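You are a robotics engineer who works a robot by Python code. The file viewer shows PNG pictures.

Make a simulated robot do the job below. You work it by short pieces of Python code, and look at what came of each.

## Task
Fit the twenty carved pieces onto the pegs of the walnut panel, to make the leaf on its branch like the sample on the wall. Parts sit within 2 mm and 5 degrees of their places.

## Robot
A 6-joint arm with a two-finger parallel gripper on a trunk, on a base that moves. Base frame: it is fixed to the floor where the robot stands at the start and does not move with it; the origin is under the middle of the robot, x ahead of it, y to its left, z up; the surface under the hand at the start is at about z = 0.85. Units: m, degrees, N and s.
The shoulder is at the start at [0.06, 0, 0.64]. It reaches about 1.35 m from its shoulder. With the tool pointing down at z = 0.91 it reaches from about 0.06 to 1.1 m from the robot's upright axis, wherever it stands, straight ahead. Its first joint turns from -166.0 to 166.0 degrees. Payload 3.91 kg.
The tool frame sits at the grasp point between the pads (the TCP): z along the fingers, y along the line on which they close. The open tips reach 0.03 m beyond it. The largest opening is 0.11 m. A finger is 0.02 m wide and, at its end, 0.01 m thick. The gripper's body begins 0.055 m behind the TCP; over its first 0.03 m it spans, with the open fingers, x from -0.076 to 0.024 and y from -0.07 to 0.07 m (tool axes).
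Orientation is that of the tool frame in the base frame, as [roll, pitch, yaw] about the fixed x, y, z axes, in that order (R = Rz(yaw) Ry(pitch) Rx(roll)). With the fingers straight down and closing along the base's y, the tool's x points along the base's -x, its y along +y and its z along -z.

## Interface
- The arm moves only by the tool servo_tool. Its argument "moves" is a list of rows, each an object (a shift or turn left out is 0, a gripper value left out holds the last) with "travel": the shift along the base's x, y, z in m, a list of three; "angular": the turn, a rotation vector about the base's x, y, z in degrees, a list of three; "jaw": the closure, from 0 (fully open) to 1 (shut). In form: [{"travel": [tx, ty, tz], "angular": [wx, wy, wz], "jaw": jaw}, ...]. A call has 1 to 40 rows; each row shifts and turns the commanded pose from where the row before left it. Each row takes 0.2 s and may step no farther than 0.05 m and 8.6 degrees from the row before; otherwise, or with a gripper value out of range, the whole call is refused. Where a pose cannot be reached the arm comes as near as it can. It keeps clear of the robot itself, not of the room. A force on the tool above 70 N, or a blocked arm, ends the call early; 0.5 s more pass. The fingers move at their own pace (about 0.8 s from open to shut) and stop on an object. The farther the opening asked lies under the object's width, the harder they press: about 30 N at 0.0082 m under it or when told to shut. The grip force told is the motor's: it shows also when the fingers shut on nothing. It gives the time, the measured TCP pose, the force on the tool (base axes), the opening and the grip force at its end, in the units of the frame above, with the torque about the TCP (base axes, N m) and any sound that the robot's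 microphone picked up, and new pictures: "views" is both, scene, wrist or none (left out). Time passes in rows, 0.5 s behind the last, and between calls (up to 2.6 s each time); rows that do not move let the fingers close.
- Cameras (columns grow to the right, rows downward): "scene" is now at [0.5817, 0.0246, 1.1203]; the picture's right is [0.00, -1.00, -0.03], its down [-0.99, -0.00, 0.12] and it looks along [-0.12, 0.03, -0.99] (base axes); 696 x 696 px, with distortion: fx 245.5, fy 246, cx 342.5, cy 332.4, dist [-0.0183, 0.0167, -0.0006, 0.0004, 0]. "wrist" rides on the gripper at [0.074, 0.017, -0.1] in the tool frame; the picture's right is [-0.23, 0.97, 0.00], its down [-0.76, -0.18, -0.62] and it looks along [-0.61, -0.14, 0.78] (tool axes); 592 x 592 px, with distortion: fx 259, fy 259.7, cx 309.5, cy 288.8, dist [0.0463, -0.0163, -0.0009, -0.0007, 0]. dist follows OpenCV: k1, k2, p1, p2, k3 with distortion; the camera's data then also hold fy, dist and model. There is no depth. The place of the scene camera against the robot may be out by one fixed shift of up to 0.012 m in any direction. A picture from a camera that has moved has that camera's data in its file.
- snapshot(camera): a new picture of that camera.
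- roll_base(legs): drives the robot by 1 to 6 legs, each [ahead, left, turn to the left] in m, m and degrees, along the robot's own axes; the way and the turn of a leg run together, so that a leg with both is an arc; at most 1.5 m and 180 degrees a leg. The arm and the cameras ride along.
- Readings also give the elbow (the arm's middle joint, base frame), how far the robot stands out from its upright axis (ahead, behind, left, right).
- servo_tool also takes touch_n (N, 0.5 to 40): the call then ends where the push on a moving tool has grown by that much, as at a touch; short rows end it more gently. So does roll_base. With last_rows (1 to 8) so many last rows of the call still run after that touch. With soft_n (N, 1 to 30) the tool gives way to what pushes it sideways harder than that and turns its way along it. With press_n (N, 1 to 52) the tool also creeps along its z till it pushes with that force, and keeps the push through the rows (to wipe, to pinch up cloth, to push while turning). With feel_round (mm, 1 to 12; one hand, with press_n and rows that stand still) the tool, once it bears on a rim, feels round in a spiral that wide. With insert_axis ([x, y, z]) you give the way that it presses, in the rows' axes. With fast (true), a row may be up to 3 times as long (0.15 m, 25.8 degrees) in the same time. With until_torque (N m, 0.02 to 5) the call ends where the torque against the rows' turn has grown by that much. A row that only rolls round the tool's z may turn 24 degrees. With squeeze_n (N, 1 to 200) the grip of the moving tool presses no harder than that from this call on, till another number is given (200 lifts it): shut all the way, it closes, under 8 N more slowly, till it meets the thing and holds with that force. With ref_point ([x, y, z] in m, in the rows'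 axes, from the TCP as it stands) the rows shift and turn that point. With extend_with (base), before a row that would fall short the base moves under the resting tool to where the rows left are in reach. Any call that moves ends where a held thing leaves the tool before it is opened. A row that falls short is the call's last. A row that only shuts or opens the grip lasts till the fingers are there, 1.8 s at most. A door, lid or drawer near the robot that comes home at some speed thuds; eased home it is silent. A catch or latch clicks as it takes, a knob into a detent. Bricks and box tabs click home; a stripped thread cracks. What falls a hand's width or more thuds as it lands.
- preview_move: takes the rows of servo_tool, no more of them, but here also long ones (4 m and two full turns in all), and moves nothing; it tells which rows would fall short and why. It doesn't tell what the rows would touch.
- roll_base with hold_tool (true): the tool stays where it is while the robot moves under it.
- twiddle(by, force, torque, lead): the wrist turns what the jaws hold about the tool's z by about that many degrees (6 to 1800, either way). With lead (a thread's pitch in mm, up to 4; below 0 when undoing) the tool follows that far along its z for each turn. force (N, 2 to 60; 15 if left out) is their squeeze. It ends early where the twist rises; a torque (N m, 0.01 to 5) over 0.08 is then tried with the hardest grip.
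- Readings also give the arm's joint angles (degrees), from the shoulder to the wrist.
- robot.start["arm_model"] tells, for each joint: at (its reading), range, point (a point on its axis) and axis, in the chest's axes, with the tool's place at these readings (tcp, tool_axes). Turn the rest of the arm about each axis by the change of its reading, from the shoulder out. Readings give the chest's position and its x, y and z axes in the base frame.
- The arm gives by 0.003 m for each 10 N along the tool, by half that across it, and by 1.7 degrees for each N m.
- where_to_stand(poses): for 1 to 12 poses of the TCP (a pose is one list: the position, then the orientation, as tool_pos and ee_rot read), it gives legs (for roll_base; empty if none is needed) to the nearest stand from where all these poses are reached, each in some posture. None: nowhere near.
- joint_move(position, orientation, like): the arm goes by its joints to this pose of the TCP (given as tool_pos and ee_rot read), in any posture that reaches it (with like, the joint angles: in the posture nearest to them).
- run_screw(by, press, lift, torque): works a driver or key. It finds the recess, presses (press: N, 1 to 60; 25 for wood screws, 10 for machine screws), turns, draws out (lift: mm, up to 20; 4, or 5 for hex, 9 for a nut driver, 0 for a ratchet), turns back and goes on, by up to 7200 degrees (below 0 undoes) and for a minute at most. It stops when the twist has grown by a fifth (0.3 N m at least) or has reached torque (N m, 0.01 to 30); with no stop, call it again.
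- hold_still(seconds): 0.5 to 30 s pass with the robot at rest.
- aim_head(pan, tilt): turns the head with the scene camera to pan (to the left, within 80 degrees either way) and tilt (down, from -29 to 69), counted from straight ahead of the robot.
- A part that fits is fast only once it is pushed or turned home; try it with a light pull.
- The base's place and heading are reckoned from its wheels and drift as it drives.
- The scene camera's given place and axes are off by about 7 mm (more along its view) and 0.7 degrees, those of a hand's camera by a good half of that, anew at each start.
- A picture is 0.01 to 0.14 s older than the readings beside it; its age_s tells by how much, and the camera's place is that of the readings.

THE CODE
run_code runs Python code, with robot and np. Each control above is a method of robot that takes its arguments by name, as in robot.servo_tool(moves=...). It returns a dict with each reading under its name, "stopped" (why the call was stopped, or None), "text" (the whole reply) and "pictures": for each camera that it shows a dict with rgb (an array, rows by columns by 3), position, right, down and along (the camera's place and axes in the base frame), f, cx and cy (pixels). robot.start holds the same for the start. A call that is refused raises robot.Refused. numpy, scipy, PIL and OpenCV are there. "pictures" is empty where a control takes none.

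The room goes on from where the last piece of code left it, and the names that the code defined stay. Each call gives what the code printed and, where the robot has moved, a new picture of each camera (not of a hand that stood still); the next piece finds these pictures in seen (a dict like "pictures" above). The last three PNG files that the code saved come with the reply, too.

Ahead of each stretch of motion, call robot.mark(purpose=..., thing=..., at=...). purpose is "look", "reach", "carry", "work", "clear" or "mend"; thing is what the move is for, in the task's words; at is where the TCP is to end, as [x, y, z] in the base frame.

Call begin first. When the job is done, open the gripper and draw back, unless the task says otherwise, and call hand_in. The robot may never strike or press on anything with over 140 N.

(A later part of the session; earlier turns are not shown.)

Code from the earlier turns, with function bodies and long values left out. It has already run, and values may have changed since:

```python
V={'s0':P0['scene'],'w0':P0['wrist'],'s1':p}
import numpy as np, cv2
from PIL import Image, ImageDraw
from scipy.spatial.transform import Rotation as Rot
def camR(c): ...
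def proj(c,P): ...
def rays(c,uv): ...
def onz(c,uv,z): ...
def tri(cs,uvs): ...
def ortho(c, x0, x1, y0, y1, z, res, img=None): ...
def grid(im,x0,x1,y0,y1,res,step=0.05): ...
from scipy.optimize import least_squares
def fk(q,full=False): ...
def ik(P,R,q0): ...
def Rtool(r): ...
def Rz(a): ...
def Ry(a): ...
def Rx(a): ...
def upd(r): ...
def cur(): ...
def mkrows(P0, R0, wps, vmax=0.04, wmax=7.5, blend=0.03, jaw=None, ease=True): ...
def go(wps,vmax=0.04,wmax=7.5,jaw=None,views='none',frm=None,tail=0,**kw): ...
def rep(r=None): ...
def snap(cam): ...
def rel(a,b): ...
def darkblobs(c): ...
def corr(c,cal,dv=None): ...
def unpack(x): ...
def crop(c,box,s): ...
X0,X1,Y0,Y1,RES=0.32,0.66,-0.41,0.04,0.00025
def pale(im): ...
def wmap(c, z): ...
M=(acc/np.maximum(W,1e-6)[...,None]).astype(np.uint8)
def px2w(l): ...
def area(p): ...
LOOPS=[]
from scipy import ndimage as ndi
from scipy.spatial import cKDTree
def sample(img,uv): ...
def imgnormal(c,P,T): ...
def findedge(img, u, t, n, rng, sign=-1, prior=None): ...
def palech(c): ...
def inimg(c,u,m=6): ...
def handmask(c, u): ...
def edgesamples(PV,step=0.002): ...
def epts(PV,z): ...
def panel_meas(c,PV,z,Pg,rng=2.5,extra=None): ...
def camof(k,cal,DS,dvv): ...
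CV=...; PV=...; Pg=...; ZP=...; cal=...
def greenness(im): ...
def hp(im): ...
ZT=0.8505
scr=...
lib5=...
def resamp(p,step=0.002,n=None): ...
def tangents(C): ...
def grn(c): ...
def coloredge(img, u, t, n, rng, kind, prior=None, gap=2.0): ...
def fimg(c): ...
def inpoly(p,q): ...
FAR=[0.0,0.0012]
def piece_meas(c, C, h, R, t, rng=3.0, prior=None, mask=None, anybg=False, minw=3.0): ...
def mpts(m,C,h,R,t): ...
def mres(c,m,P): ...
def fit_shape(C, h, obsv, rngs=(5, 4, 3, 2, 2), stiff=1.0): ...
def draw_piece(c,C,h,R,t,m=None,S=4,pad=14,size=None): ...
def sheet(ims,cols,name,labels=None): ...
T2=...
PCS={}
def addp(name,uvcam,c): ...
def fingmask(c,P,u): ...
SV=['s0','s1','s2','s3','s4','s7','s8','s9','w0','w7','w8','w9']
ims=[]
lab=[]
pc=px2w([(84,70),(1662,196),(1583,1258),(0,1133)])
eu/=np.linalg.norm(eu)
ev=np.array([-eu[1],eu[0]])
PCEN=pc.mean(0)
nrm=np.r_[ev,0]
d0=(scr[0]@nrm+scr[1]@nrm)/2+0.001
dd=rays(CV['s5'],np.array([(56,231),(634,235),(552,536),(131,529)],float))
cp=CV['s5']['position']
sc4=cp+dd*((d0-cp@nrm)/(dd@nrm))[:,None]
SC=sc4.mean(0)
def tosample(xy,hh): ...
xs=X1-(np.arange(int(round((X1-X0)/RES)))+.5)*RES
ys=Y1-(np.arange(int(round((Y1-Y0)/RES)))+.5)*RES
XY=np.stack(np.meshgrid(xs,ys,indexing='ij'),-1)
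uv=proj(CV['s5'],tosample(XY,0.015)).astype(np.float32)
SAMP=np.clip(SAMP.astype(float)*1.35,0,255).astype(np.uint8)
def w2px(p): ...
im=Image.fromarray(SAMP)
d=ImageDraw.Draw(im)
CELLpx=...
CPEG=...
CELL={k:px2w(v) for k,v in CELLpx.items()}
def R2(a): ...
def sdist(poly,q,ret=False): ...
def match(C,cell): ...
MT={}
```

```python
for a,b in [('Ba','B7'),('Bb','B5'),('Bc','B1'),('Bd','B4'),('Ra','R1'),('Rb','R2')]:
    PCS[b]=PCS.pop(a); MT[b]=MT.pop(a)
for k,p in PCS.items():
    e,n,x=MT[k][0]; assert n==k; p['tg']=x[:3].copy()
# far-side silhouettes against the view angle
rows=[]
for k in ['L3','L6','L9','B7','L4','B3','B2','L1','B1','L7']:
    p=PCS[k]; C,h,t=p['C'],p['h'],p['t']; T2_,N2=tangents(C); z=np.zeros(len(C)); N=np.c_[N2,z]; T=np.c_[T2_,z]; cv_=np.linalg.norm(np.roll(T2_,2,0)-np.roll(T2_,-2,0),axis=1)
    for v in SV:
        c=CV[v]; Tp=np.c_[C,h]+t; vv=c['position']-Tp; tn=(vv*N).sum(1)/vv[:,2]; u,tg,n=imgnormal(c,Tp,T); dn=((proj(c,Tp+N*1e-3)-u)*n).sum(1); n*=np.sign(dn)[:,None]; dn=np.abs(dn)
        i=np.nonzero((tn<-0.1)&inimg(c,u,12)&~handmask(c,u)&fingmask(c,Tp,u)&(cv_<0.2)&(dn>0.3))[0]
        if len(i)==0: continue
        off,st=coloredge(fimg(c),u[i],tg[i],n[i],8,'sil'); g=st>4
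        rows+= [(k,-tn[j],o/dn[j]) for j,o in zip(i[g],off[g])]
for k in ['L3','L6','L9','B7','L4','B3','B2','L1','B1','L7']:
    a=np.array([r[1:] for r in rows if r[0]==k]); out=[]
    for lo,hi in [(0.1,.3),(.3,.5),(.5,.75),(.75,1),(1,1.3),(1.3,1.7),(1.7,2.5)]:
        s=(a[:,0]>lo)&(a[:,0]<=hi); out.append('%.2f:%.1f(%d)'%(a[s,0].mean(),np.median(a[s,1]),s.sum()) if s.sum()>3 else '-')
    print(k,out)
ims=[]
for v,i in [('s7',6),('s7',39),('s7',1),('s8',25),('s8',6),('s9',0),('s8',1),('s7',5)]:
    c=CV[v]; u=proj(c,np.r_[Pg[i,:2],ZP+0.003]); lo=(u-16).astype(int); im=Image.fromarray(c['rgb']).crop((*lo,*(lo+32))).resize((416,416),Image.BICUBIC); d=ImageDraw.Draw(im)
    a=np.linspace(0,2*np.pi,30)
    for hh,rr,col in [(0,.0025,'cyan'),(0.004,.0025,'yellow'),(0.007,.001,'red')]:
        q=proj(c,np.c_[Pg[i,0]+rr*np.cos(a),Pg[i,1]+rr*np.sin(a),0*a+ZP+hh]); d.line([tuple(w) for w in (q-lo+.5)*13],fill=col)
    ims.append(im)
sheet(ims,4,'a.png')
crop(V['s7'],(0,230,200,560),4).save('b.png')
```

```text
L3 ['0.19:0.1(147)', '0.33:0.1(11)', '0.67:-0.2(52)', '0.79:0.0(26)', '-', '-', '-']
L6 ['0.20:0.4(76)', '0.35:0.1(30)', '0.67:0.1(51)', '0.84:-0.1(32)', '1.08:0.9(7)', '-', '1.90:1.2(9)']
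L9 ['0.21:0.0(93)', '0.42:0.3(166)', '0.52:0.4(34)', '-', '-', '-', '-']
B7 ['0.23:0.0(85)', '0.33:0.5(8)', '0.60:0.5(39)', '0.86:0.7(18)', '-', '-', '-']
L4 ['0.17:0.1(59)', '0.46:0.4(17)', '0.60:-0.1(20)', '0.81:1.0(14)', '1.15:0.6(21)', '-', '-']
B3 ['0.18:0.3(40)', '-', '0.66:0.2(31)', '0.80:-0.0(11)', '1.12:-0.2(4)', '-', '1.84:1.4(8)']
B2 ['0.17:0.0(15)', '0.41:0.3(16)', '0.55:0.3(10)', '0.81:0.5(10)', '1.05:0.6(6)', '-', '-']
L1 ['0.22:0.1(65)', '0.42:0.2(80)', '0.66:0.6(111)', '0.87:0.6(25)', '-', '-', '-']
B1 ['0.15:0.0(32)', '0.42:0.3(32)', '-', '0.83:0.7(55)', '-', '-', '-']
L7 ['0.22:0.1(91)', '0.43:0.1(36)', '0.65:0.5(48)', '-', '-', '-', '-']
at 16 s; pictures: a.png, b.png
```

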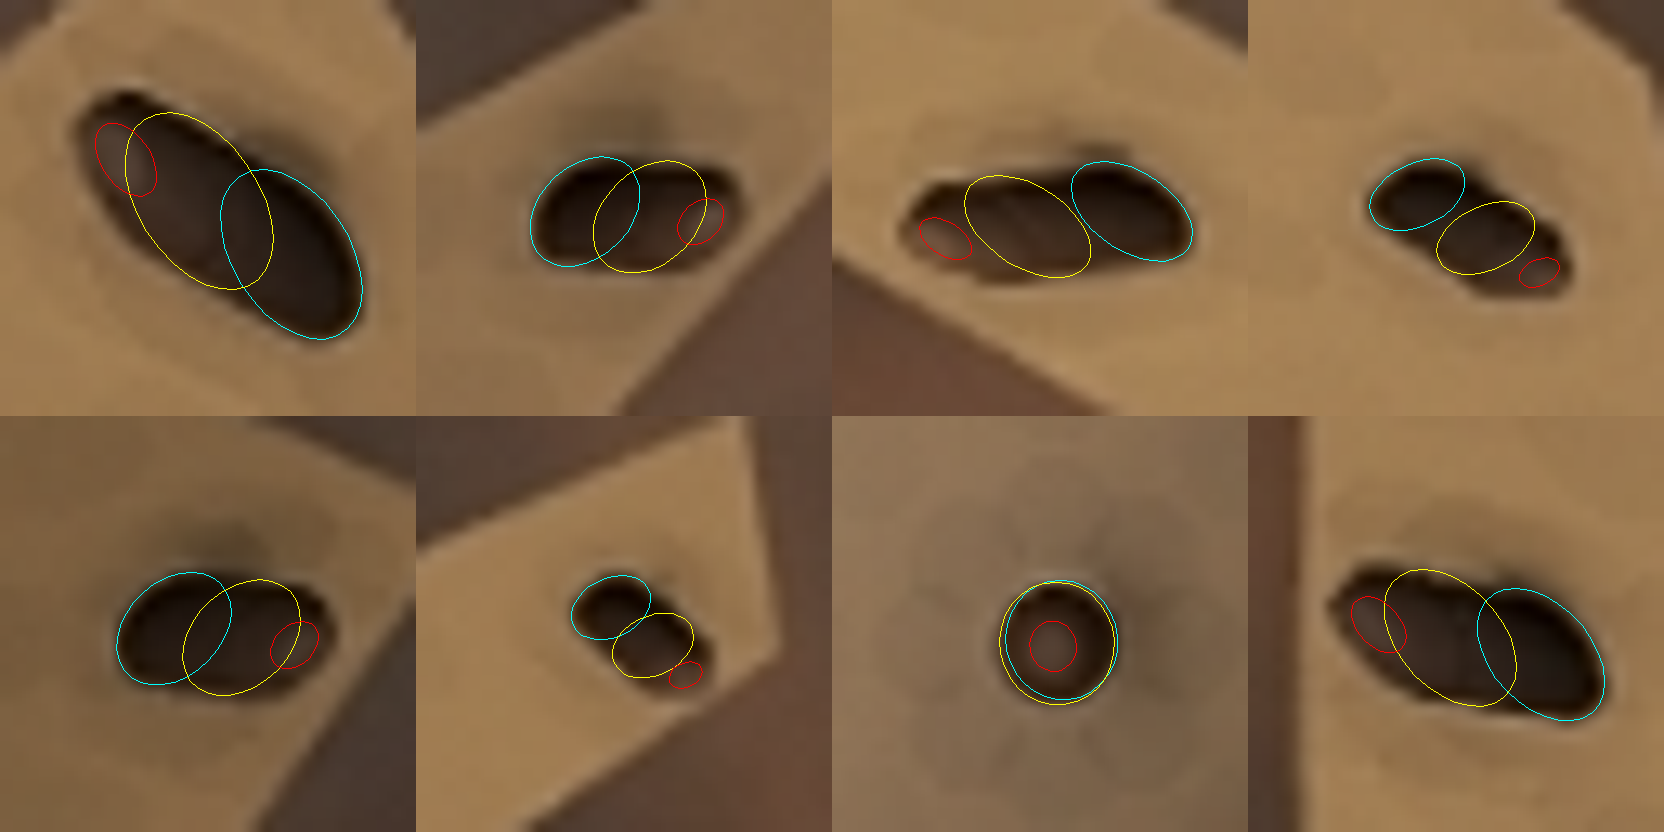

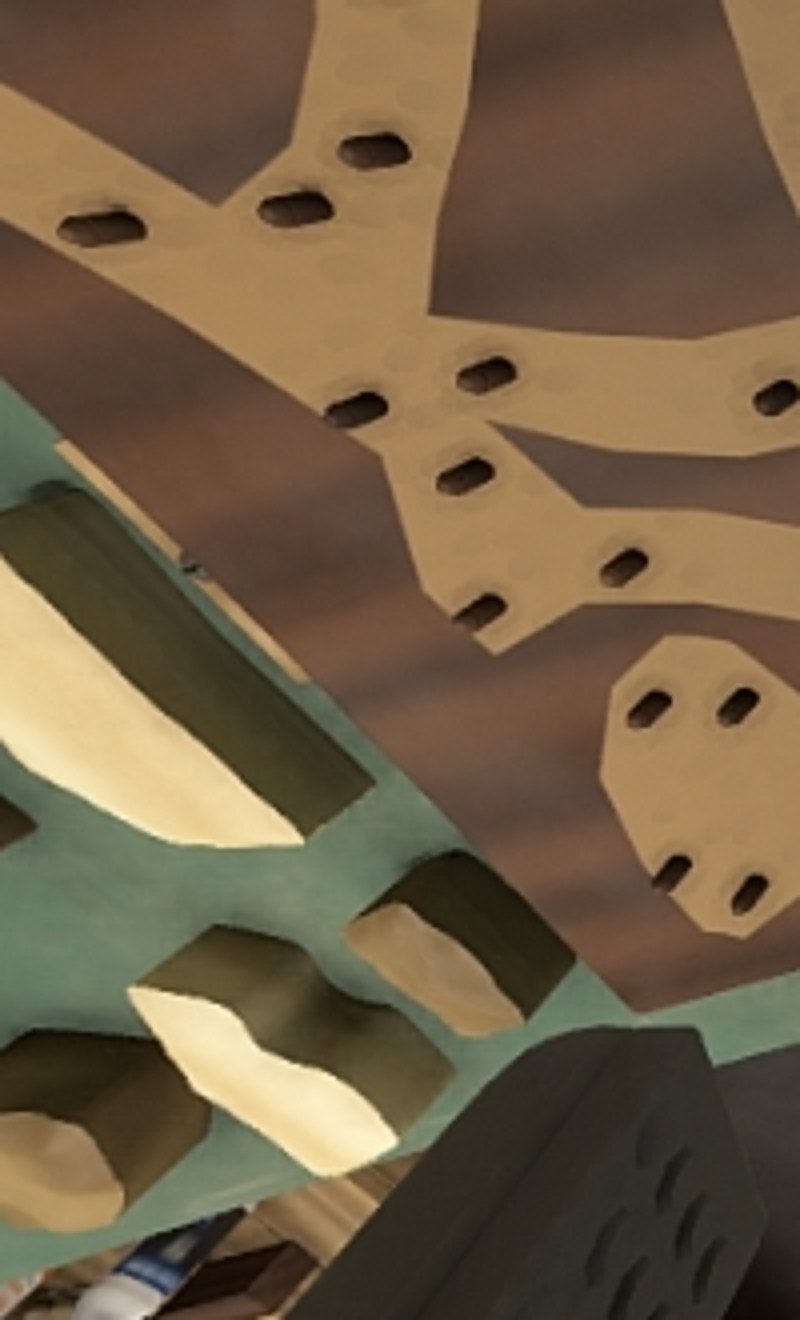

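```python
FAR[:]=[0.0005,0.0001]
# nominal wrist mount in the tool frame (mean of readings), then corrected
wk=[k for k in V if k[0]=='w']
pw=np.mean([V[k]['Rt'].T@(V[k]['position']-V[k]['tcp']) for k in wk],0); Rw=Rot.from_matrix([V[k]['Rt'].T@camR(V[k]) for k in wk]).mean().as_matrix()
print(pw,Rw.T)
def toolfromw(c):
    R=camR(c)@RW.T; return c['position']-R@PW,R
PW=pw+Rw@cal[9:12]; RW=Rw@Rot.from_rotvec(cal[12:15]).as_matrix(); print(PW)
def drawfing(c,tp,Rt,w,box,S,name=None):
    im=Image.fromarray(np.clip(c['rgb']*1.5,0,255).astype(np.uint8)).crop(box); im=im.resize((im.width*S,im.height*S),Image.BICUBIC); d=ImageDraw.Draw(im)
    for sgn in(1,-1):
        for yy,col in[(w/2,'red'),(w/2+.01,'yellow')]:
            P=resamp(np.array([[-.01,-.02],[-.01,.03],[.01,.03],[.01,-.02]]),0.002); P=np.c_[P[:,0],np.full(len(P),sgn*yy),P[:,1]]@Rt.T+tp
            d.line([tuple(q) for q in (proj(c,P)-box[:2]+.5)*S],fill=col)
    return im
ims=[]
tp,Rt=toolfromw(CV['w7']); print(tp,V['w7']['tcp'])
ims=[drawfing(CV['w7'],tp,Rt,.11,(130,220,250,340),6),drawfing(CV['w7'],tp,Rt,.11,(385,170,505,290),6),drawfing(CV['s7'],tp,Rt,.11,(40,456,220,636),4),drawfing(CV['s7'],tp,Rt,.11,(516,456,696,636),4)]
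sheet(ims,2,'a.png')
```

```text
[ 0.0729  0.0161 -0.1001] [[-0.2264  0.974   0.0002]
 [-0.7615 -0.1769 -0.6235]
 [-0.6073 -0.1413  0.7818]]
[ 0.0651  0.0165 -0.098 ]
[ 0.4398 -0.2011  1.0201] [ 0.4393 -0.2011  1.0208]
at 16 s; pictures: a.png
```

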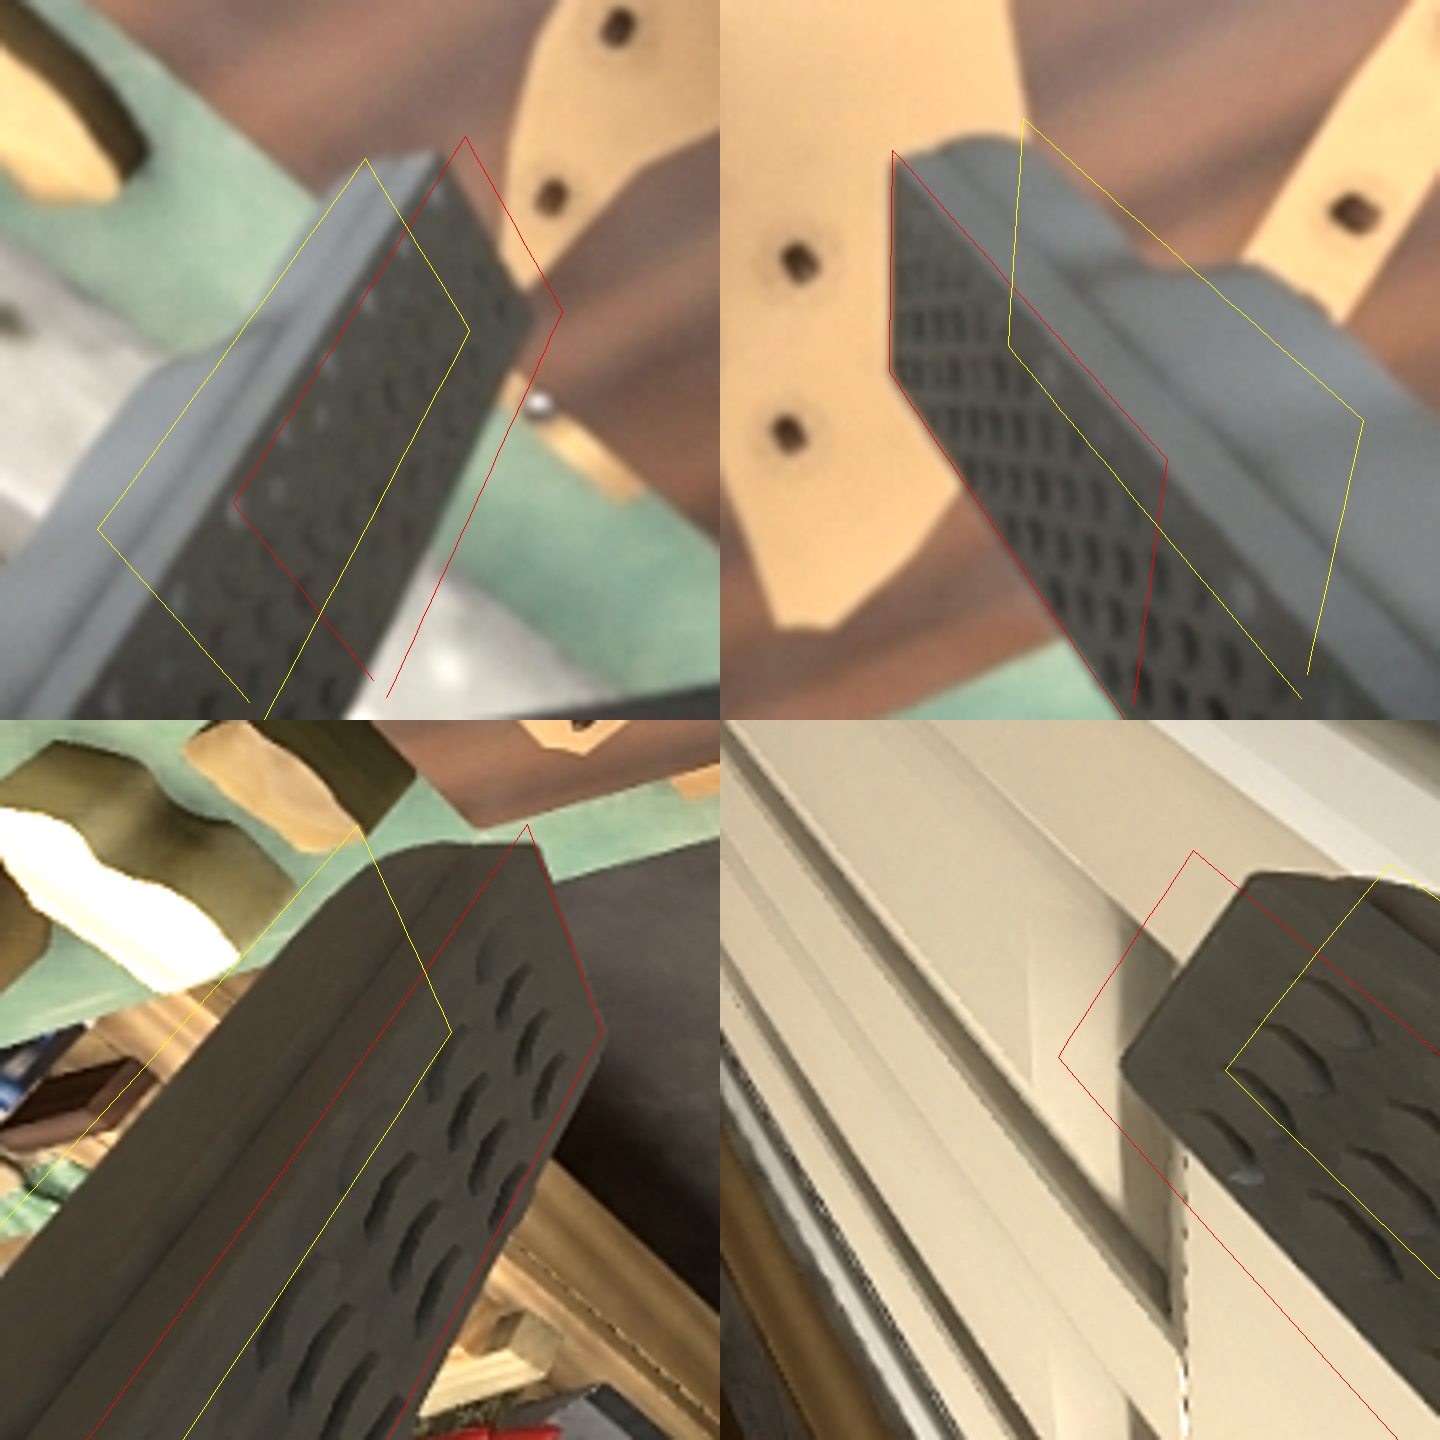

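```python
FW=np.array([(203,245),(218.5,273),(413.3,196.7),(413,232)])-.5
FS=np.array([(615.5,541),(649,494.3),(191.3,537.3),(174,486.8)])-.5
for a,b in zip(FW,FS):
    P=tri([CV['w7'],CV['s7']],[a,b]); print((Rt.T@(P-tp)*1000).round(1),proj(CV['w7'],P)-a,proj(CV['s7'],P)-b)
```

```text
[  9.3 -58.1  29.8] [-0.107   0.1361] [-0.5175 -0.2123]
[ -9.4 -57.7  29.2] [ 0.2011 -0.2589] [1.5811 0.3767]
[ 9.7 54.3 29. ] [-0.3565 -0.0641] [-0.744   0.1757]
[-9.4 54.4 29.2] [-0.4657 -0.1231] [-1.2313  0.2068]
at 16 s; pictures: none, as the robot has not moved
```

```python
FOFF=np.array([0,-0.0018,-0.0004])
a=ortho(CV['s4'],0.28,0.74,-0.5,-0.25,ZT,0.0004); b=ortho(CV['s3'],0.28,0.74,-0.5,-0.25,ZT,0.0004); c_=ortho(CV['w7'],0.28,0.74,-0.5,-0.25,ZT,0.0004)
ims=[]
for im in (a,b,c_):
    im=grid(im,0.28,0.74,-0.5,-0.25,0.0004); d=ImageDraw.Draw(im)
    for k in ('B4','R2'):
        q=PCS[k]['C']+PCS[k]['t'][:2]; d.line([((-0.25-y)/.0004,(0.74-x)/.0004) for x,y in np.r_[q,q[:1]]],fill='cyan')
    q=np.r_[pc,pc[:1]]; d.line([((-0.25-y)/.0004,(0.74-x)/.0004) for x,y in q],fill='yellow')
    ims.append(im)
sheet(ims,3,'a.png')
for v,pts in [('s4',[(283,349),(429,658),(100,369)]),('s3',[(401,241),(384,443),(0,63)]),('s0',[(0,104),(348,144),(690,163),(0,484),(690,552)]),('s9',[(620,50),(640,200)]),('s2',[(302,195),(297,403),(500,133)]),('w7',[(49,196),(120,274)])]:
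    for u in pts:
        P=onz(CV[v],np.array(u,float),ZT); print(v,u,P[:2].round(3),'ev %.3f eu %.3f'%(P[:2]@ev,P[:2]@eu))
for k in ['B4','R2','B1','B6','L11','L2','L10','L9','L7']:
    q=PCS[k]['C']+PCS[k]['t'][:2]; print(k,'ev',(q@ev).min().round(3),(q@ev).max().round(3),'eu',(q@eu).min().round(3),(q@eu).max().round(3))
print('panel',pc@ev,pc@eu)
sheet([crop(V['s7'],(400,330,696,696),3),crop(V['w7'],(0,0,220,360),3)],2,'b.png')
```

```text
s4 (283, 349) [ 0.693 -0.457] ev 0.727 eu 0.401
s4 (429, 658) [ 0.297 -0.423] ev 0.329 eu 0.398
s4 (100, 369) [ 0.717 -0.225] ev 0.732 eu 0.168
s3 (401, 241) [ 0.698 -0.455] ev 0.732 eu 0.399
s3 (384, 443) [ 0.297 -0.423] ev 0.330 eu 0.398
s3 (0, 63) [ 0.731 -0.01 ] ev 0.730 eu -0.048
s0 (0, 104) [0.762 0.368] ev 0.730 eu -0.427
s0 (348, 144) [0.736 0.041] ev 0.730 eu -0.099
s0 (690, 163) [ 0.709 -0.273] ev 0.729 eu 0.216
s0 (0, 484) [0.366 0.445] ev 0.329 eu -0.473
s0 (690, 552) [ 0.309 -0.341] ev 0.335 eu 0.316
s9 (620, 50) [0.744 0.159] ev 0.729 eu -0.217
s9 (640, 200) [0.736 0.073] ev 0.728 eu -0.131
s2 (302, 195) [0.77  0.477] ev 0.729 eu -0.536
s2 (297, 403) [0.374 0.503] ev 0.333 eu -0.531
s2 (500, 133) [0.747 0.174] ev 0.731 eu -0.233
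w7 (49, 196) [ 0.299 -0.423] ev 0.332 eu 0.398
w7 (120, 274) [ 0.39  -0.463] ev 0.425 eu 0.430
B4 ev 0.361 0.424 eu 0.35 0.375
R2 ev 0.656 0.686 eu 0.291 0.37
B1 ev 0.664 0.692 eu -0.148 -0.081
B6 ev 0.665 0.698 eu -0.313 -0.265
L11 ev 0.585 0.671 eu -0.51 -0.475
L2 ev 0.551 0.664 eu -0.452 -0.416
L10 ev 0.521 0.665 eu -0.396 -0.35
L9 ev 0.558 0.687 eu -0.207 -0.177
L7 ev 0.604 0.638 eu -0.324 -0.235
panel [0.6389 0.6387 0.3725 0.3723] [-0.0697  0.3261  0.3274 -0.0696]
at 16 s; pictures: a.png, b.png
```

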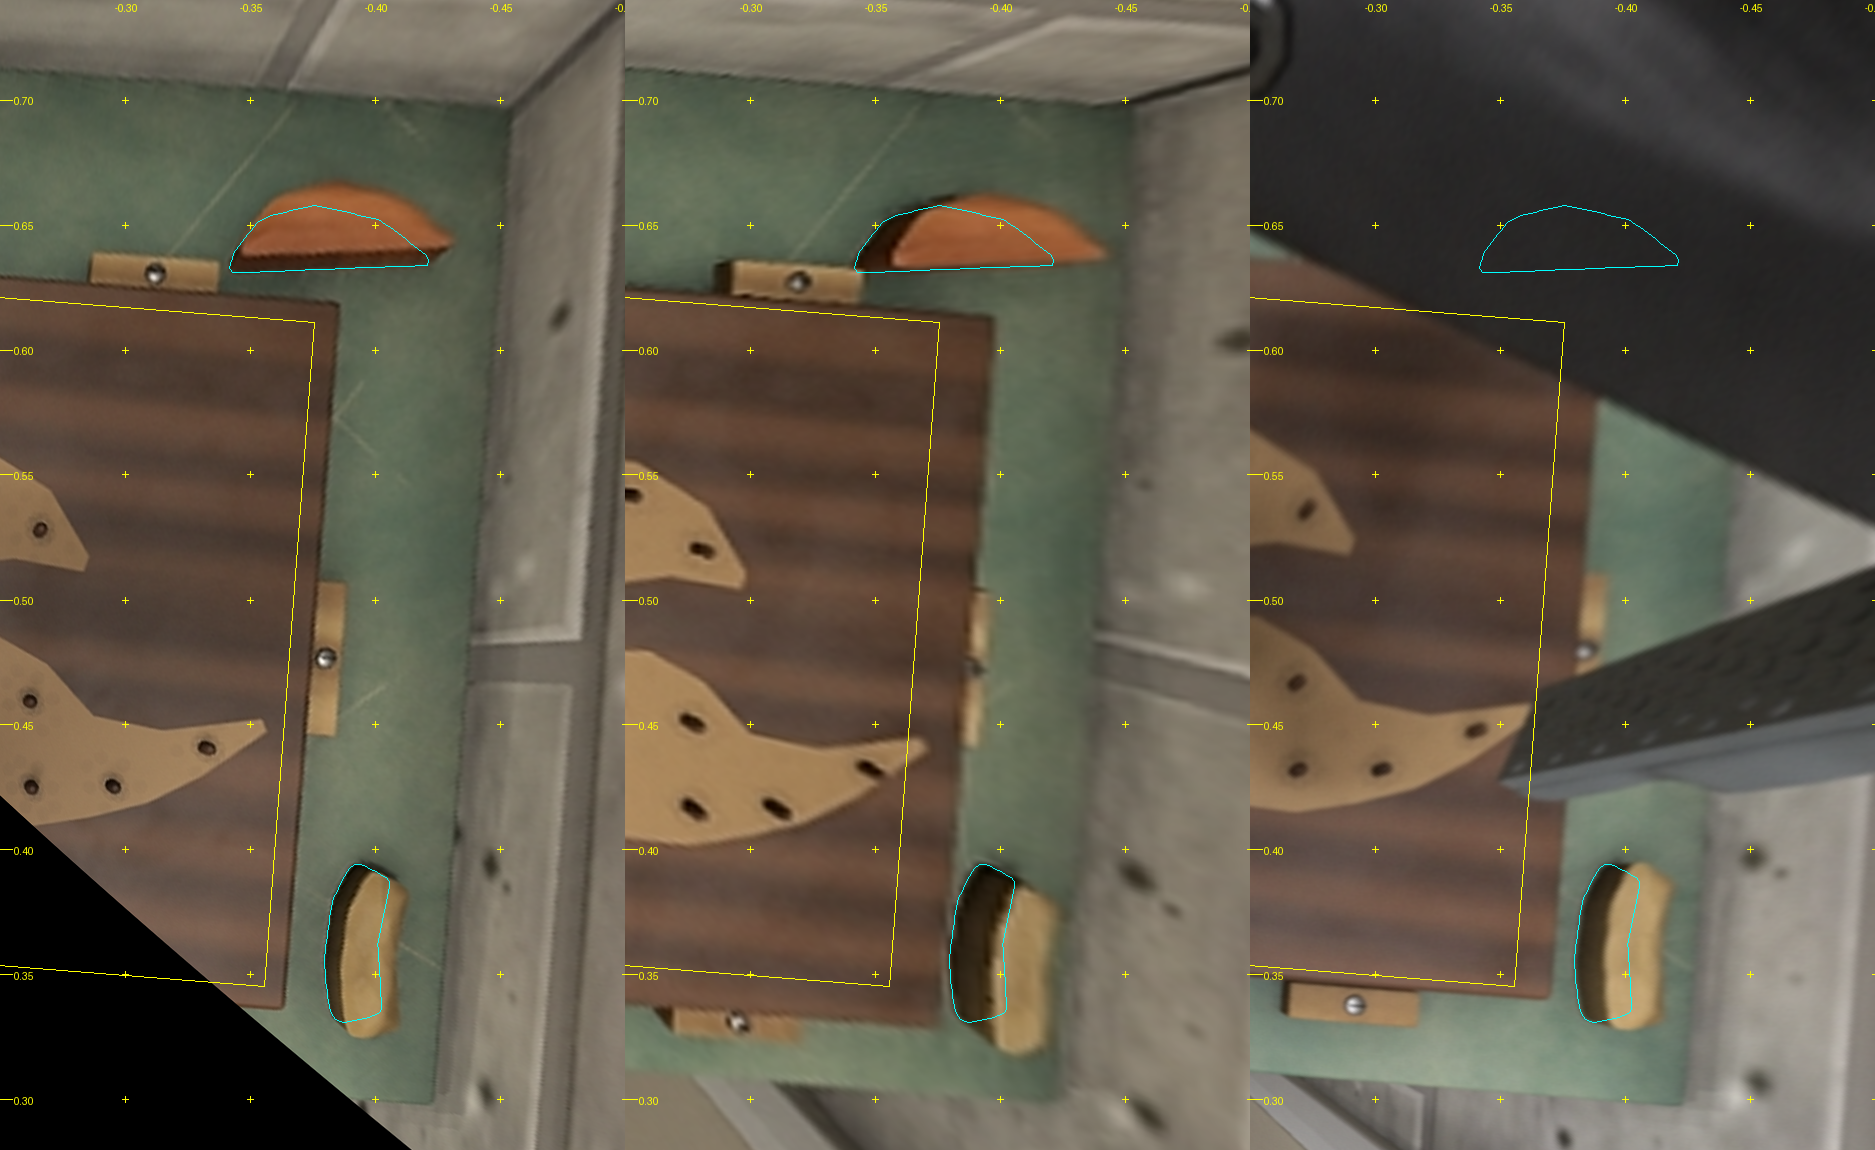

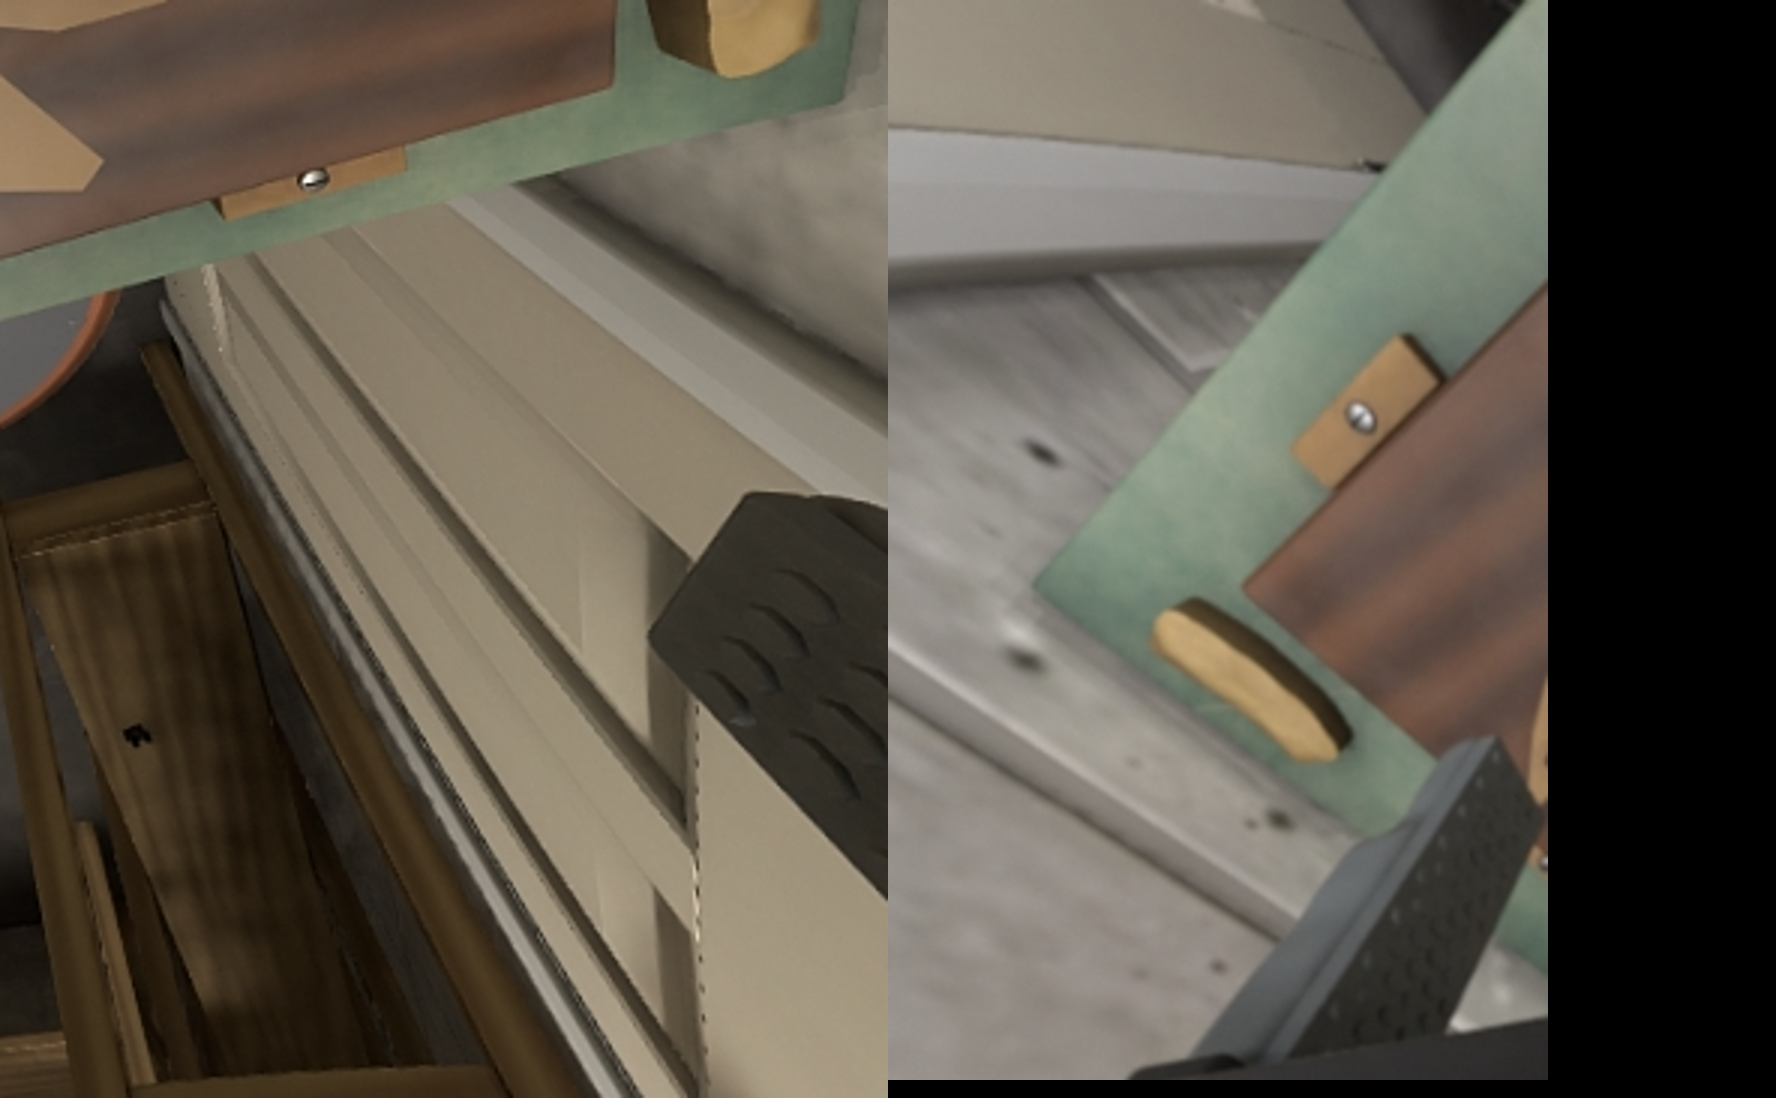

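```python
def sweep(ka,kb,n,a_ax,arng,zrng,ds):
    out=[]
    A,Z=np.meshgrid(np.arange(*arng,0.001),np.arange(*zrng,0.001))
    for d in ds:
        P=np.concatenate([d*n+A[...,None]*a_ax,Z[...,None]],-1); ims=[];ok=True
        for k in (ka,kb):
            uv=proj(CV[k],P).astype(np.float32); ims.append(hp(cv2.remap(CV[k]['rgb'],uv[...,0],uv[...,1],cv2.INTER_LINEAR))); ok=ok&inimg(CV[k],uv,20)
        out.append(np.corrcoef(ims[0][ok],ims[1][ok])[0,1])
    return dict(zip(np.round(ds,3),np.round(out,2)))
print(sweep('s3','s4',eu,ev,(0.33,0.70),(0.87,1.1),np.arange(0.394,0.42,0.002)))
print(sweep('s5','w4',ev,eu,(-0.05,0.35),(0.87,0.96),np.arange(0.72,0.75,0.002)))
print(sweep('s5','s3',ev,eu,(-0.05,0.35),(0.87,0.96),np.arange(0.72,0.75,0.002)))
def placed_outline(k): 
    p=PCS[k]; return p['C']@R2(p['tg'][2]).T+p['tg'][:2]
def centroid(C):
    a=C; b=np.roll(C,-1,0); cr=a[:,0]*b[:,1]-a[:,1]*b[:,0]; return ((a+b)*cr[:,None]).sum(0)/(3*cr.sum())
def gwidth(D,c,ang,half=0.0095):
    # D dense outline; fingers close along (cos ang, sin ang)
    n=np.array([np.cos(ang),np.sin(ang)]); t=np.array([-n[1],n[0]]); a=(D-c)@t; b=(D-c)@n; s=np.abs(a)<=half
    if s.sum()<4: return None
    a=a[s];b=b[s]; hi=b.max(); lo=b.min(); A1=a[b>hi-0.00035]; A2=a[b<lo+0.00035]
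    return hi,lo,(A1.min(),A1.max()),(A2.min(),A2.max())
def frect(c,ang,lo,hi,half=0.010,st=0.0015):
    n=np.array([np.cos(ang),np.sin(ang)]); t=np.array([-n[1],n[0]])
    return resamp(np.array([c+n*lo-t*half,c+n*hi-t*half,c+n*hi+t*half,c+n*lo+t*half]),st)
def cands(k):
    C=placed_outline(k); D=resamp(C,0.0005); cen=centroid(C); out=[]
    for ang in np.radians(np.arange(0,180,2.)):
        n=np.array([np.cos(ang),np.sin(ang)]); t=np.array([-n[1],n[0]])
        for s in np.arange(-0.03,0.0301,0.002):
            c=cen+t*s; g=gwidth(D,c,ang)
            if g is None: continue
            hi,lo,A1,A2=g; w=hi-lo
            if w>0.095 or w<0.008: continue
            ov=min(A1[1],A2[1])-max(A1[0],A2[0]); span=max(A1[1]-A1[0],A2[1]-A2[0])
            skew=np.degrees(np.arctan2(max(-ov,0),w))
            if skew>14: continue
            out.append(dict(c=c+n*(hi+lo)/2,ang=ang,w=w,s=s,ov=ov,span=span,skew=skew))
    return out
OUT={k:placed_outline(k) for k in PCS}
CAND={}
for k in PCS:
    cs=cands(k)
    for g in cs:
        F=np.r_[frect(g['c'],g['ang'],g['w']/2,g['w']/2+0.012),frect(g['c'],g['ang'],-g['w']/2-0.012,-g['w']/2)]
        g['nb']={j:d for j in PCS if j!=k and np.linalg.norm(OUT[j]-g['c'],axis=1).min()<g['w']/2+0.025 for d in [sdist(OUT[j][::2],F).min()] if d<0.0015}
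        pd=np.minimum(sdist(frect(g['c'],g['ang'],g['w']/2,g['w']/2+0.012,st=0.004),Pg[:,:2]),sdist(frect(g['c'],g['ang'],-g['w']/2-0.012,-g['w']/2,st=0.004),Pg[:,:2]))-0.0025
        pd[list(CPEG[k])]=1; g['peg']=pd.min()
        g['cost']=(abs(g['s'])/0.012)**2+(g['skew']/6)**2+2*np.exp(-g['span']/0.006)+(g['peg']<0.001)*0.8+(g['w']>0.05)*1.0
    CAND[k]=cs; best={}
    for g in cs:
        key=tuple(sorted(g['nb']))
        if key not in best or g['cost']<best[key]['cost']: best[key]=g
    print(k); 
    for key,g in sorted(best.items(),key=lambda kv:kv[1]['cost'])[:6]:
        if g['cost']<7: print('   ',key,'cost %.1f ang %d w %.0f s %.0f ov %.0f span %.0f skew %.0f peg %.1f'%(g['cost'],np.degrees(g['ang']),g['w']*1e3,g['s']*1e3,g['ov']*1e3,g['span']*1e3,g['skew'],g['peg']*1e3))
im=Image.fromarray(M); d=ImageDraw.Draw(im)
for k in PCS: d.line(w2px(np.r_[OUT[k],OUT[k][:1]]),fill=(0,255,255)); d.text(w2px(centroid(OUT[k])[None])[0],k,fill=(0,0,0))
im.save('a.png')
```

```text
loat64(0.88), np.float64(0.74): np.float64(0.72), np.float64(0.742): np.float64(0.68), np.float64(0.744): np.float64(0.53), np.float64(0.746): np.float64(0.43), np.float64(0.748): np.float64(0.37), np.float64(0.75): np.float64(0.4)}
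L11
    ('B7', 'L10') cost 0.3 ang 106 w 32 s -6 ov 1 span 19 skew 0 peg 1.2
    ('L10',) cost 0.8 ang 96 w 30 s -10 ov 1 span 19 skew 0 peg 1.2
    ('B5', 'L1') cost 1.1 ang 12 w 86 s 0 ov 2 span 19 skew 0 peg 9.9
    ('L1',) cost 1.1 ang 12 w 86 s -2 ov 2 span 17 skew 0 peg 11.9
    ('L1', 'L2') cost 1.4 ang 10 w 86 s -4 ov 2 span 11 skew 0 peg 15.7
    ('L1', 'L10', 'L2') cost 3.0 ang 172 w 73 s -6 ov -5 span 3 skew 4 peg 20.1
L2
    ('L1', 'L3') cost 0.9 ang 58 w 24 s 0 ov 18 span 18 skew 0 peg 0.0
    ('L1', 'L10', 'L11', 'L3') cost 1.9 ang 168 w 94 s -6 ov -4 span 9 skew 3 peg 10.5
    ('L1', 'L10', 'L11') cost 2.1 ang 168 w 86 s -10 ov -1 span 9 skew 0 peg 7.5
    ('L1', 'L10', 'L3', 'L9') cost 2.1 ang 170 w 91 s -6 ov -6 span 9 skew 4 peg 12.3
    ('L10', 'L11') cost 3.1 ang 146 w 95 s 10 ov -2 span 2 skew 1 peg 8.7
    ('L10', 'L11', 'L3') cost 3.5 ang 144 w 87 s 12 ov -1 span 2 skew 1 peg 8.7
L10
    ('L11', 'L9') cost 0.1 ang 126 w 23 s 0 ov 9 span 18 skew 0 peg 1.2
    ('L9',) cost 0.9 ang 126 w 23 s 2 ov 11 span 18 skew 0 peg -0.8
    ('L1', 'L11', 'L2', 'L9') cost 4.3 ang 42 w 91 s -16 ov -3 span 2 skew 2 peg 3.4
    ('L1', 'L11', 'L2') cost 4.7 ang 22 w 94 s 16 ov -6 span 1 skew 4 peg 7.5
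    ('L11',) cost 5.3 ang 42 w 87 s 18 ov -0 span 0 skew 0 peg 2.6
    ('L2', 'L3', 'L9') cost 5.6 ang 38 w 40 s -20 ov -0 span 0 skew 0 peg -0.8
B6
    ('B5', 'B7') cost 0.3 ang 98 w 39 s -2 ov 2 span 13 skew 0 peg 6.8
    ('B5',) cost 0.3 ang 98 w 39 s -4 ov 2 span 13 skew 0 peg 4.8
    ('B2', 'B7') cost 0.9 ang 18 w 38 s 4 ov -0 span 6 skew 1 peg 1.8
    ('B7',) cost 0.9 ang 58 w 32 s 0 ov 5 span 19 skew 0 peg -5.4
    ('B2',) cost 0.9 ang 14 w 38 s 6 ov 1 span 6 skew 0 peg 1.9
    ('B2', 'B5', 'B7') cost 1.2 ang 174 w 39 s 6 ov 2 span 14 skew 0 peg -4.7
L7
    ('L6',) cost 0.2 ang 160 w 34 s 2 ov 8 span 15 skew 0 peg 1.6
    ('L6', 'L9') cost 0.2 ang 154 w 35 s -2 ov -0 span 14 skew 0 peg 1.6
    ('L4', 'L6', 'L8', 'L9') cost 2.2 ang 68 w 90 s 0 ov -2 span 3 skew 1 peg 1.4
    ('L8', 'L9') cost 2.2 ang 68 w 90 s 2 ov -2 span 3 skew 1 peg 3.4
    ('L4', 'L6', 'L9') cost 2.5 ang 64 w 90 s 4 ov 1 span 2 skew 0 peg 8.6
    ('L9',) cost 2.8 ang 66 w 90 s 6 ov 0 span 1 skew 0 peg 9.0
L9
    ('L10', 'L7') cost 0.1 ang 110 w 25 s 0 ov 1 span 18 skew 0 peg 2.4
    ('L10', 'L6', 'L7') cost 0.2 ang 126 w 26 s -4 ov 1 span 18 skew 0 peg 1.1
    ('L10', 'L4', 'L6', 'L7') cost 0.8 ang 128 w 28 s -10 ov 1 span 16 skew 0 peg 6.3
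    ('L10', 'L4') cost 3.5 ang 154 w 32 s -18 ov -2 span 15 skew 3 peg -2.1
    ('L10', 'L2', 'L3', 'L7') cost 3.5 ang 44 w 90 s -10 ov -2 span 1 skew 1 peg 14.7
    ('L2', 'L3', 'L7') cost 3.6 ang 42 w 94 s -10 ov -0 span 0 skew 0 peg 13.2
L3
    ('L2', 'L4') cost 0.1 ang 48 w 27 s 0 ov 9 span 18 skew 0 peg 1.9
    ('L10', 'L9') cost 1.7 ang 156 w 88 s -6 ov -5 span 13 skew 3 peg 6.5
    ('L10', 'L2', 'L9') cost 1.8 ang 158 w 82 s -8 ov -3 span 13 skew 2 peg 6.5
    ('L10', 'L4', 'L9') cost 1.9 ang 156 w 90 s -4 ov -7 span 12 skew 4 peg 4.5
    ('L10', 'L2', 'L4', 'L9') cost 2.2 ang 160 w 83 s -6 ov -7 span 10 skew 5 peg 2.5
    ('L1', 'L10', 'L2', 'L5') cost 3.5 ang 134 w 95 s -12 ov -0 span 2 skew 0 peg 14.1
L8
    () cost 0.1 ang 174 w 28 s 0 ov 1 span 18 skew 0 peg 33.9
    ('L6', 'L7') cost 0.2 ang 80 w 49 s 2 ov -0 span 15 skew 0 peg 9.4
    ('L6',) cost 0.4 ang 24 w 32 s 6 ov 1 span 15 skew 0 peg 17.8
    ('L7',) cost 0.9 ang 164 w 32 s -10 ov -1 span 14 skew 1 peg 20.6
L1
    ('L2',) cost 0.2 ang 59 w 24 s -4 ov 7 span 18 skew 0 peg 1.0
    () cost 4.1 ang 134 w 93 s -14 ov -2 span 1 skew 1 peg 28.9
    ('B5',) cost 4.4 ang 148 w 93 s -14 ov -0 span 0 skew 0 peg 10.8
    ('B4', 'B5') cost 4.4 ang 150 w 95 s -14 ov -0 span 0 skew 0 peg 6.1
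    ('B5', 'L11', 'L2') cost 4.6 ang 140 w 67 s 16 ov -2 span 1 skew 2 peg 1.9
    ('B4',) cost 4.8 ang 150 w 84 s -16 ov -0 span 0 skew 0 peg 6.9
L6
    ('L7',) cost 0.1 ang 164 w 33 s 0 ov 6 span 18 skew 0 peg 2.6
    ('L4', 'L7', 'L8') cost 2.1 ang 50 w 76 s 8 ov -5 span 13 skew 4 peg 2.0
    ('L4', 'L7', 'L8', 'L9') cost 2.4 ang 80 w 84 s 10 ov -3 span 7 skew 2 peg 1.5
    ('L4', 'L7') cost 2.6 ang 40 w 50 s 14 ov -3 span 5 skew 4 peg 3.7
    ('L4', 'L8') cost 2.7 ang 64 w 81 s -4 ov 1 span 1 skew 0 peg 2.2
    ('L4', 'L8', 'L9') cost 2.9 ang 76 w 84 s 6 ov 1 span 5 skew 0 peg -4.3
L5
    ('L4',) cost 0.1 ang 148 w 42 s 0 ov 3 span 18 skew 0 peg 6.2
    () cost 0.1 ang 2 w 42 s 0 ov 1 span 18 skew 0 peg 21.4
    ('L3', 'L4') cost 0.2 ang 96 w 49 s -2 ov -0 span 14 skew 0 peg 3.9
    ('L3',) cost 0.6 ang 88 w 49 s -8 ov -1 span 17 skew 2 peg 6.7
B2
    ('B3',) cost 0.6 ang 108 w 45 s 8 ov 3 span 15 skew 0 peg 1.6
    ('B1', 'B5') cost 0.9 ang 58 w 40 s 0 ov 1 span 19 skew 0 peg -4.9
    ('B3', 'B6') cost 0.9 ang 108 w 45 s 10 ov 2 span 13 skew 0 peg 3.6
    ('B1', 'B3') cost 1.0 ang 86 w 46 s 0 ov 0 span 4 skew 0 peg 5.6
    ('B1', 'B5', 'B6') cost 1.0 ang 26 w 42 s 0 ov 1 span 15 skew 0 peg -4.8
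    ('B5',) cost 1.0 ang 86 w 46 s 2 ov 0 span 4 skew 0 peg 5.8
L4
    ('L3', 'L6') cost 0.7 ang 88 w 35 s 2 ov -3 span 16 skew 4 peg 2.5
    ('L3', 'L5', 'L6', 'L7', 'L9') cost 1.3 ang 160 w 70 s 2 ov 1 span 13 skew 0 peg 1.5
    ('L3',) cost 1.5 ang 58 w 25 s -14 ov 6 span 18 skew 0 peg 3.4
    ('L3', 'L6', 'L7') cost 1.9 ang 52 w 30 s 16 ov 1 span 15 skew 0 peg 1.2
    ('L3', 'L6', 'L9') cost 1.9 ang 104 w 42 s 12 ov -3 span 8 skew 4 peg 1.6
    ('L3', 'L5', 'L9') cost 2.0 ang 160 w 70 s -2 ov 1 span 17 skew 0 peg -2.5
B3
    () cost 0.1 ang 38 w 21 s 0 ov 15 span 18 skew 0 peg 18.2
    ('B2', 'B4') cost 1.1 ang 130 w 44 s 0 ov 6 span 12 skew 0 peg -6.0
    ('B2',) cost 1.6 ang 29 w 21 s 14 ov 2 span 13 skew 0 peg 6.9
    ('B4',) cost 1.6 ang 44 w 21 s -14 ov 10 span 12 skew 0 peg 8.5
    ('B2', 'B5') cost 5.2 ang 106 w 15 s 22 ov 0 span 0 skew -0 peg 5.3
B7
    ('R2',) cost 0.1 ang 144 w 20 s 0 ov 14 span 19 skew 0 peg 7.1
    ('B5', 'R2') cost 0.3 ang 142 w 20 s -4 ov 7 span 15 skew 0 peg 7.3
    ('B5', 'R1', 'R2') cost 0.5 ang 144 w 20 s -8 ov 15 span 18 skew 0 peg 7.1
    () cost 0.5 ang 138 w 21 s 8 ov 9 span 18 skew 0 peg 7.7
    ('B6', 'L11') cost 1.4 ang 50 w 71 s 2 ov 2 span 10 skew 0 peg 4.0
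    ('B6',) cost 1.4 ang 48 w 71 s 2 ov 0 span 10 skew 0 peg 4.4
B5
    () cost 0.1 ang 154 w 20 s 0 ov 18 span 19 skew 0 peg 10.2
    ('B7',) cost 0.1 ang 156 w 20 s 2 ov 6 span 19 skew 0 peg 10.7
    ('B6', 'B7') cost 0.8 ang 150 w 20 s -10 ov 11 span 18 skew 0 peg 10.1
    ('B6',) cost 1.1 ang 150 w 20 s -12 ov 11 span 18 skew 0 peg 10.1
    ('B2', 'B6', 'L1', 'L11') cost 1.1 ang 68 w 66 s 0 ov 7 span 16 skew 0 peg 1.8
    ('B2', 'L1', 'L11') cost 1.5 ang 68 w 66 s -6 ov 7 span 12 skew 0 peg 2.9
B1
    () cost 0.1 ang 108 w 22 s 0 ov 17 span 19 skew 0 peg 28.2
    ('B2',) cost 1.6 ang 32 w 64 s 6 ov -1 span 12 skew 1 peg 8.3
B4
    () cost 0.1 ang 28 w 22 s 0 ov 9 span 18 skew 0 peg 23.9
    ('B3',) cost 2.0 ang 108 w 63 s -2 ov -2 span 5 skew 2 peg 1.3
    ('B3', 'L1') cost 2.6 ang 96 w 60 s 4 ov -5 span 5 skew 5 peg 2.8
    ('L1',) cost 3.0 ang 6 w 22 s -20 ov 0 span 12 skew 0 peg 23.2
R1
    ('R2',) cost 0.1 ang 54 w 19 s 0 ov 6 span 18 skew 0 peg 12.2
    ('B7', 'R2') cost 2.6 ang 144 w 77 s 0 ov 0 span 1 skew 0 peg 4.6
    ('B6', 'B7', 'R2') cost 2.6 ang 146 w 77 s 0 ov -1 span 1 skew 1 peg 4.8
    ('B6', 'B7') cost 2.6 ang 144 w 77 s -2 ov 0 span 1 skew 0 peg 4.6
    ('B7',) cost 2.8 ang 140 w 74 s -4 ov -3 span 1 skew 2 peg 4.2
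    ('B6',) cost 3.2 ang 150 w 73 s -6 ov -2 span 0 skew 2 peg 6.6
R2
    ('R1',) cost 0.1 ang 54 w 26 s 0 ov 2 span 19 skew 0 peg 9.6
    ('B7', 'R1') cost 2.4 ang 104 w 31 s -18 ov -0 span 16 skew 0 peg 7.0
    () cost 2.5 ang 136 w 76 s 4 ov -1 span 2 skew 1 peg 10.4
    ('B7',) cost 2.5 ang 140 w 79 s 0 ov -1 span 2 skew 1 peg 14.5
at 16 s; pictures: a.png
```

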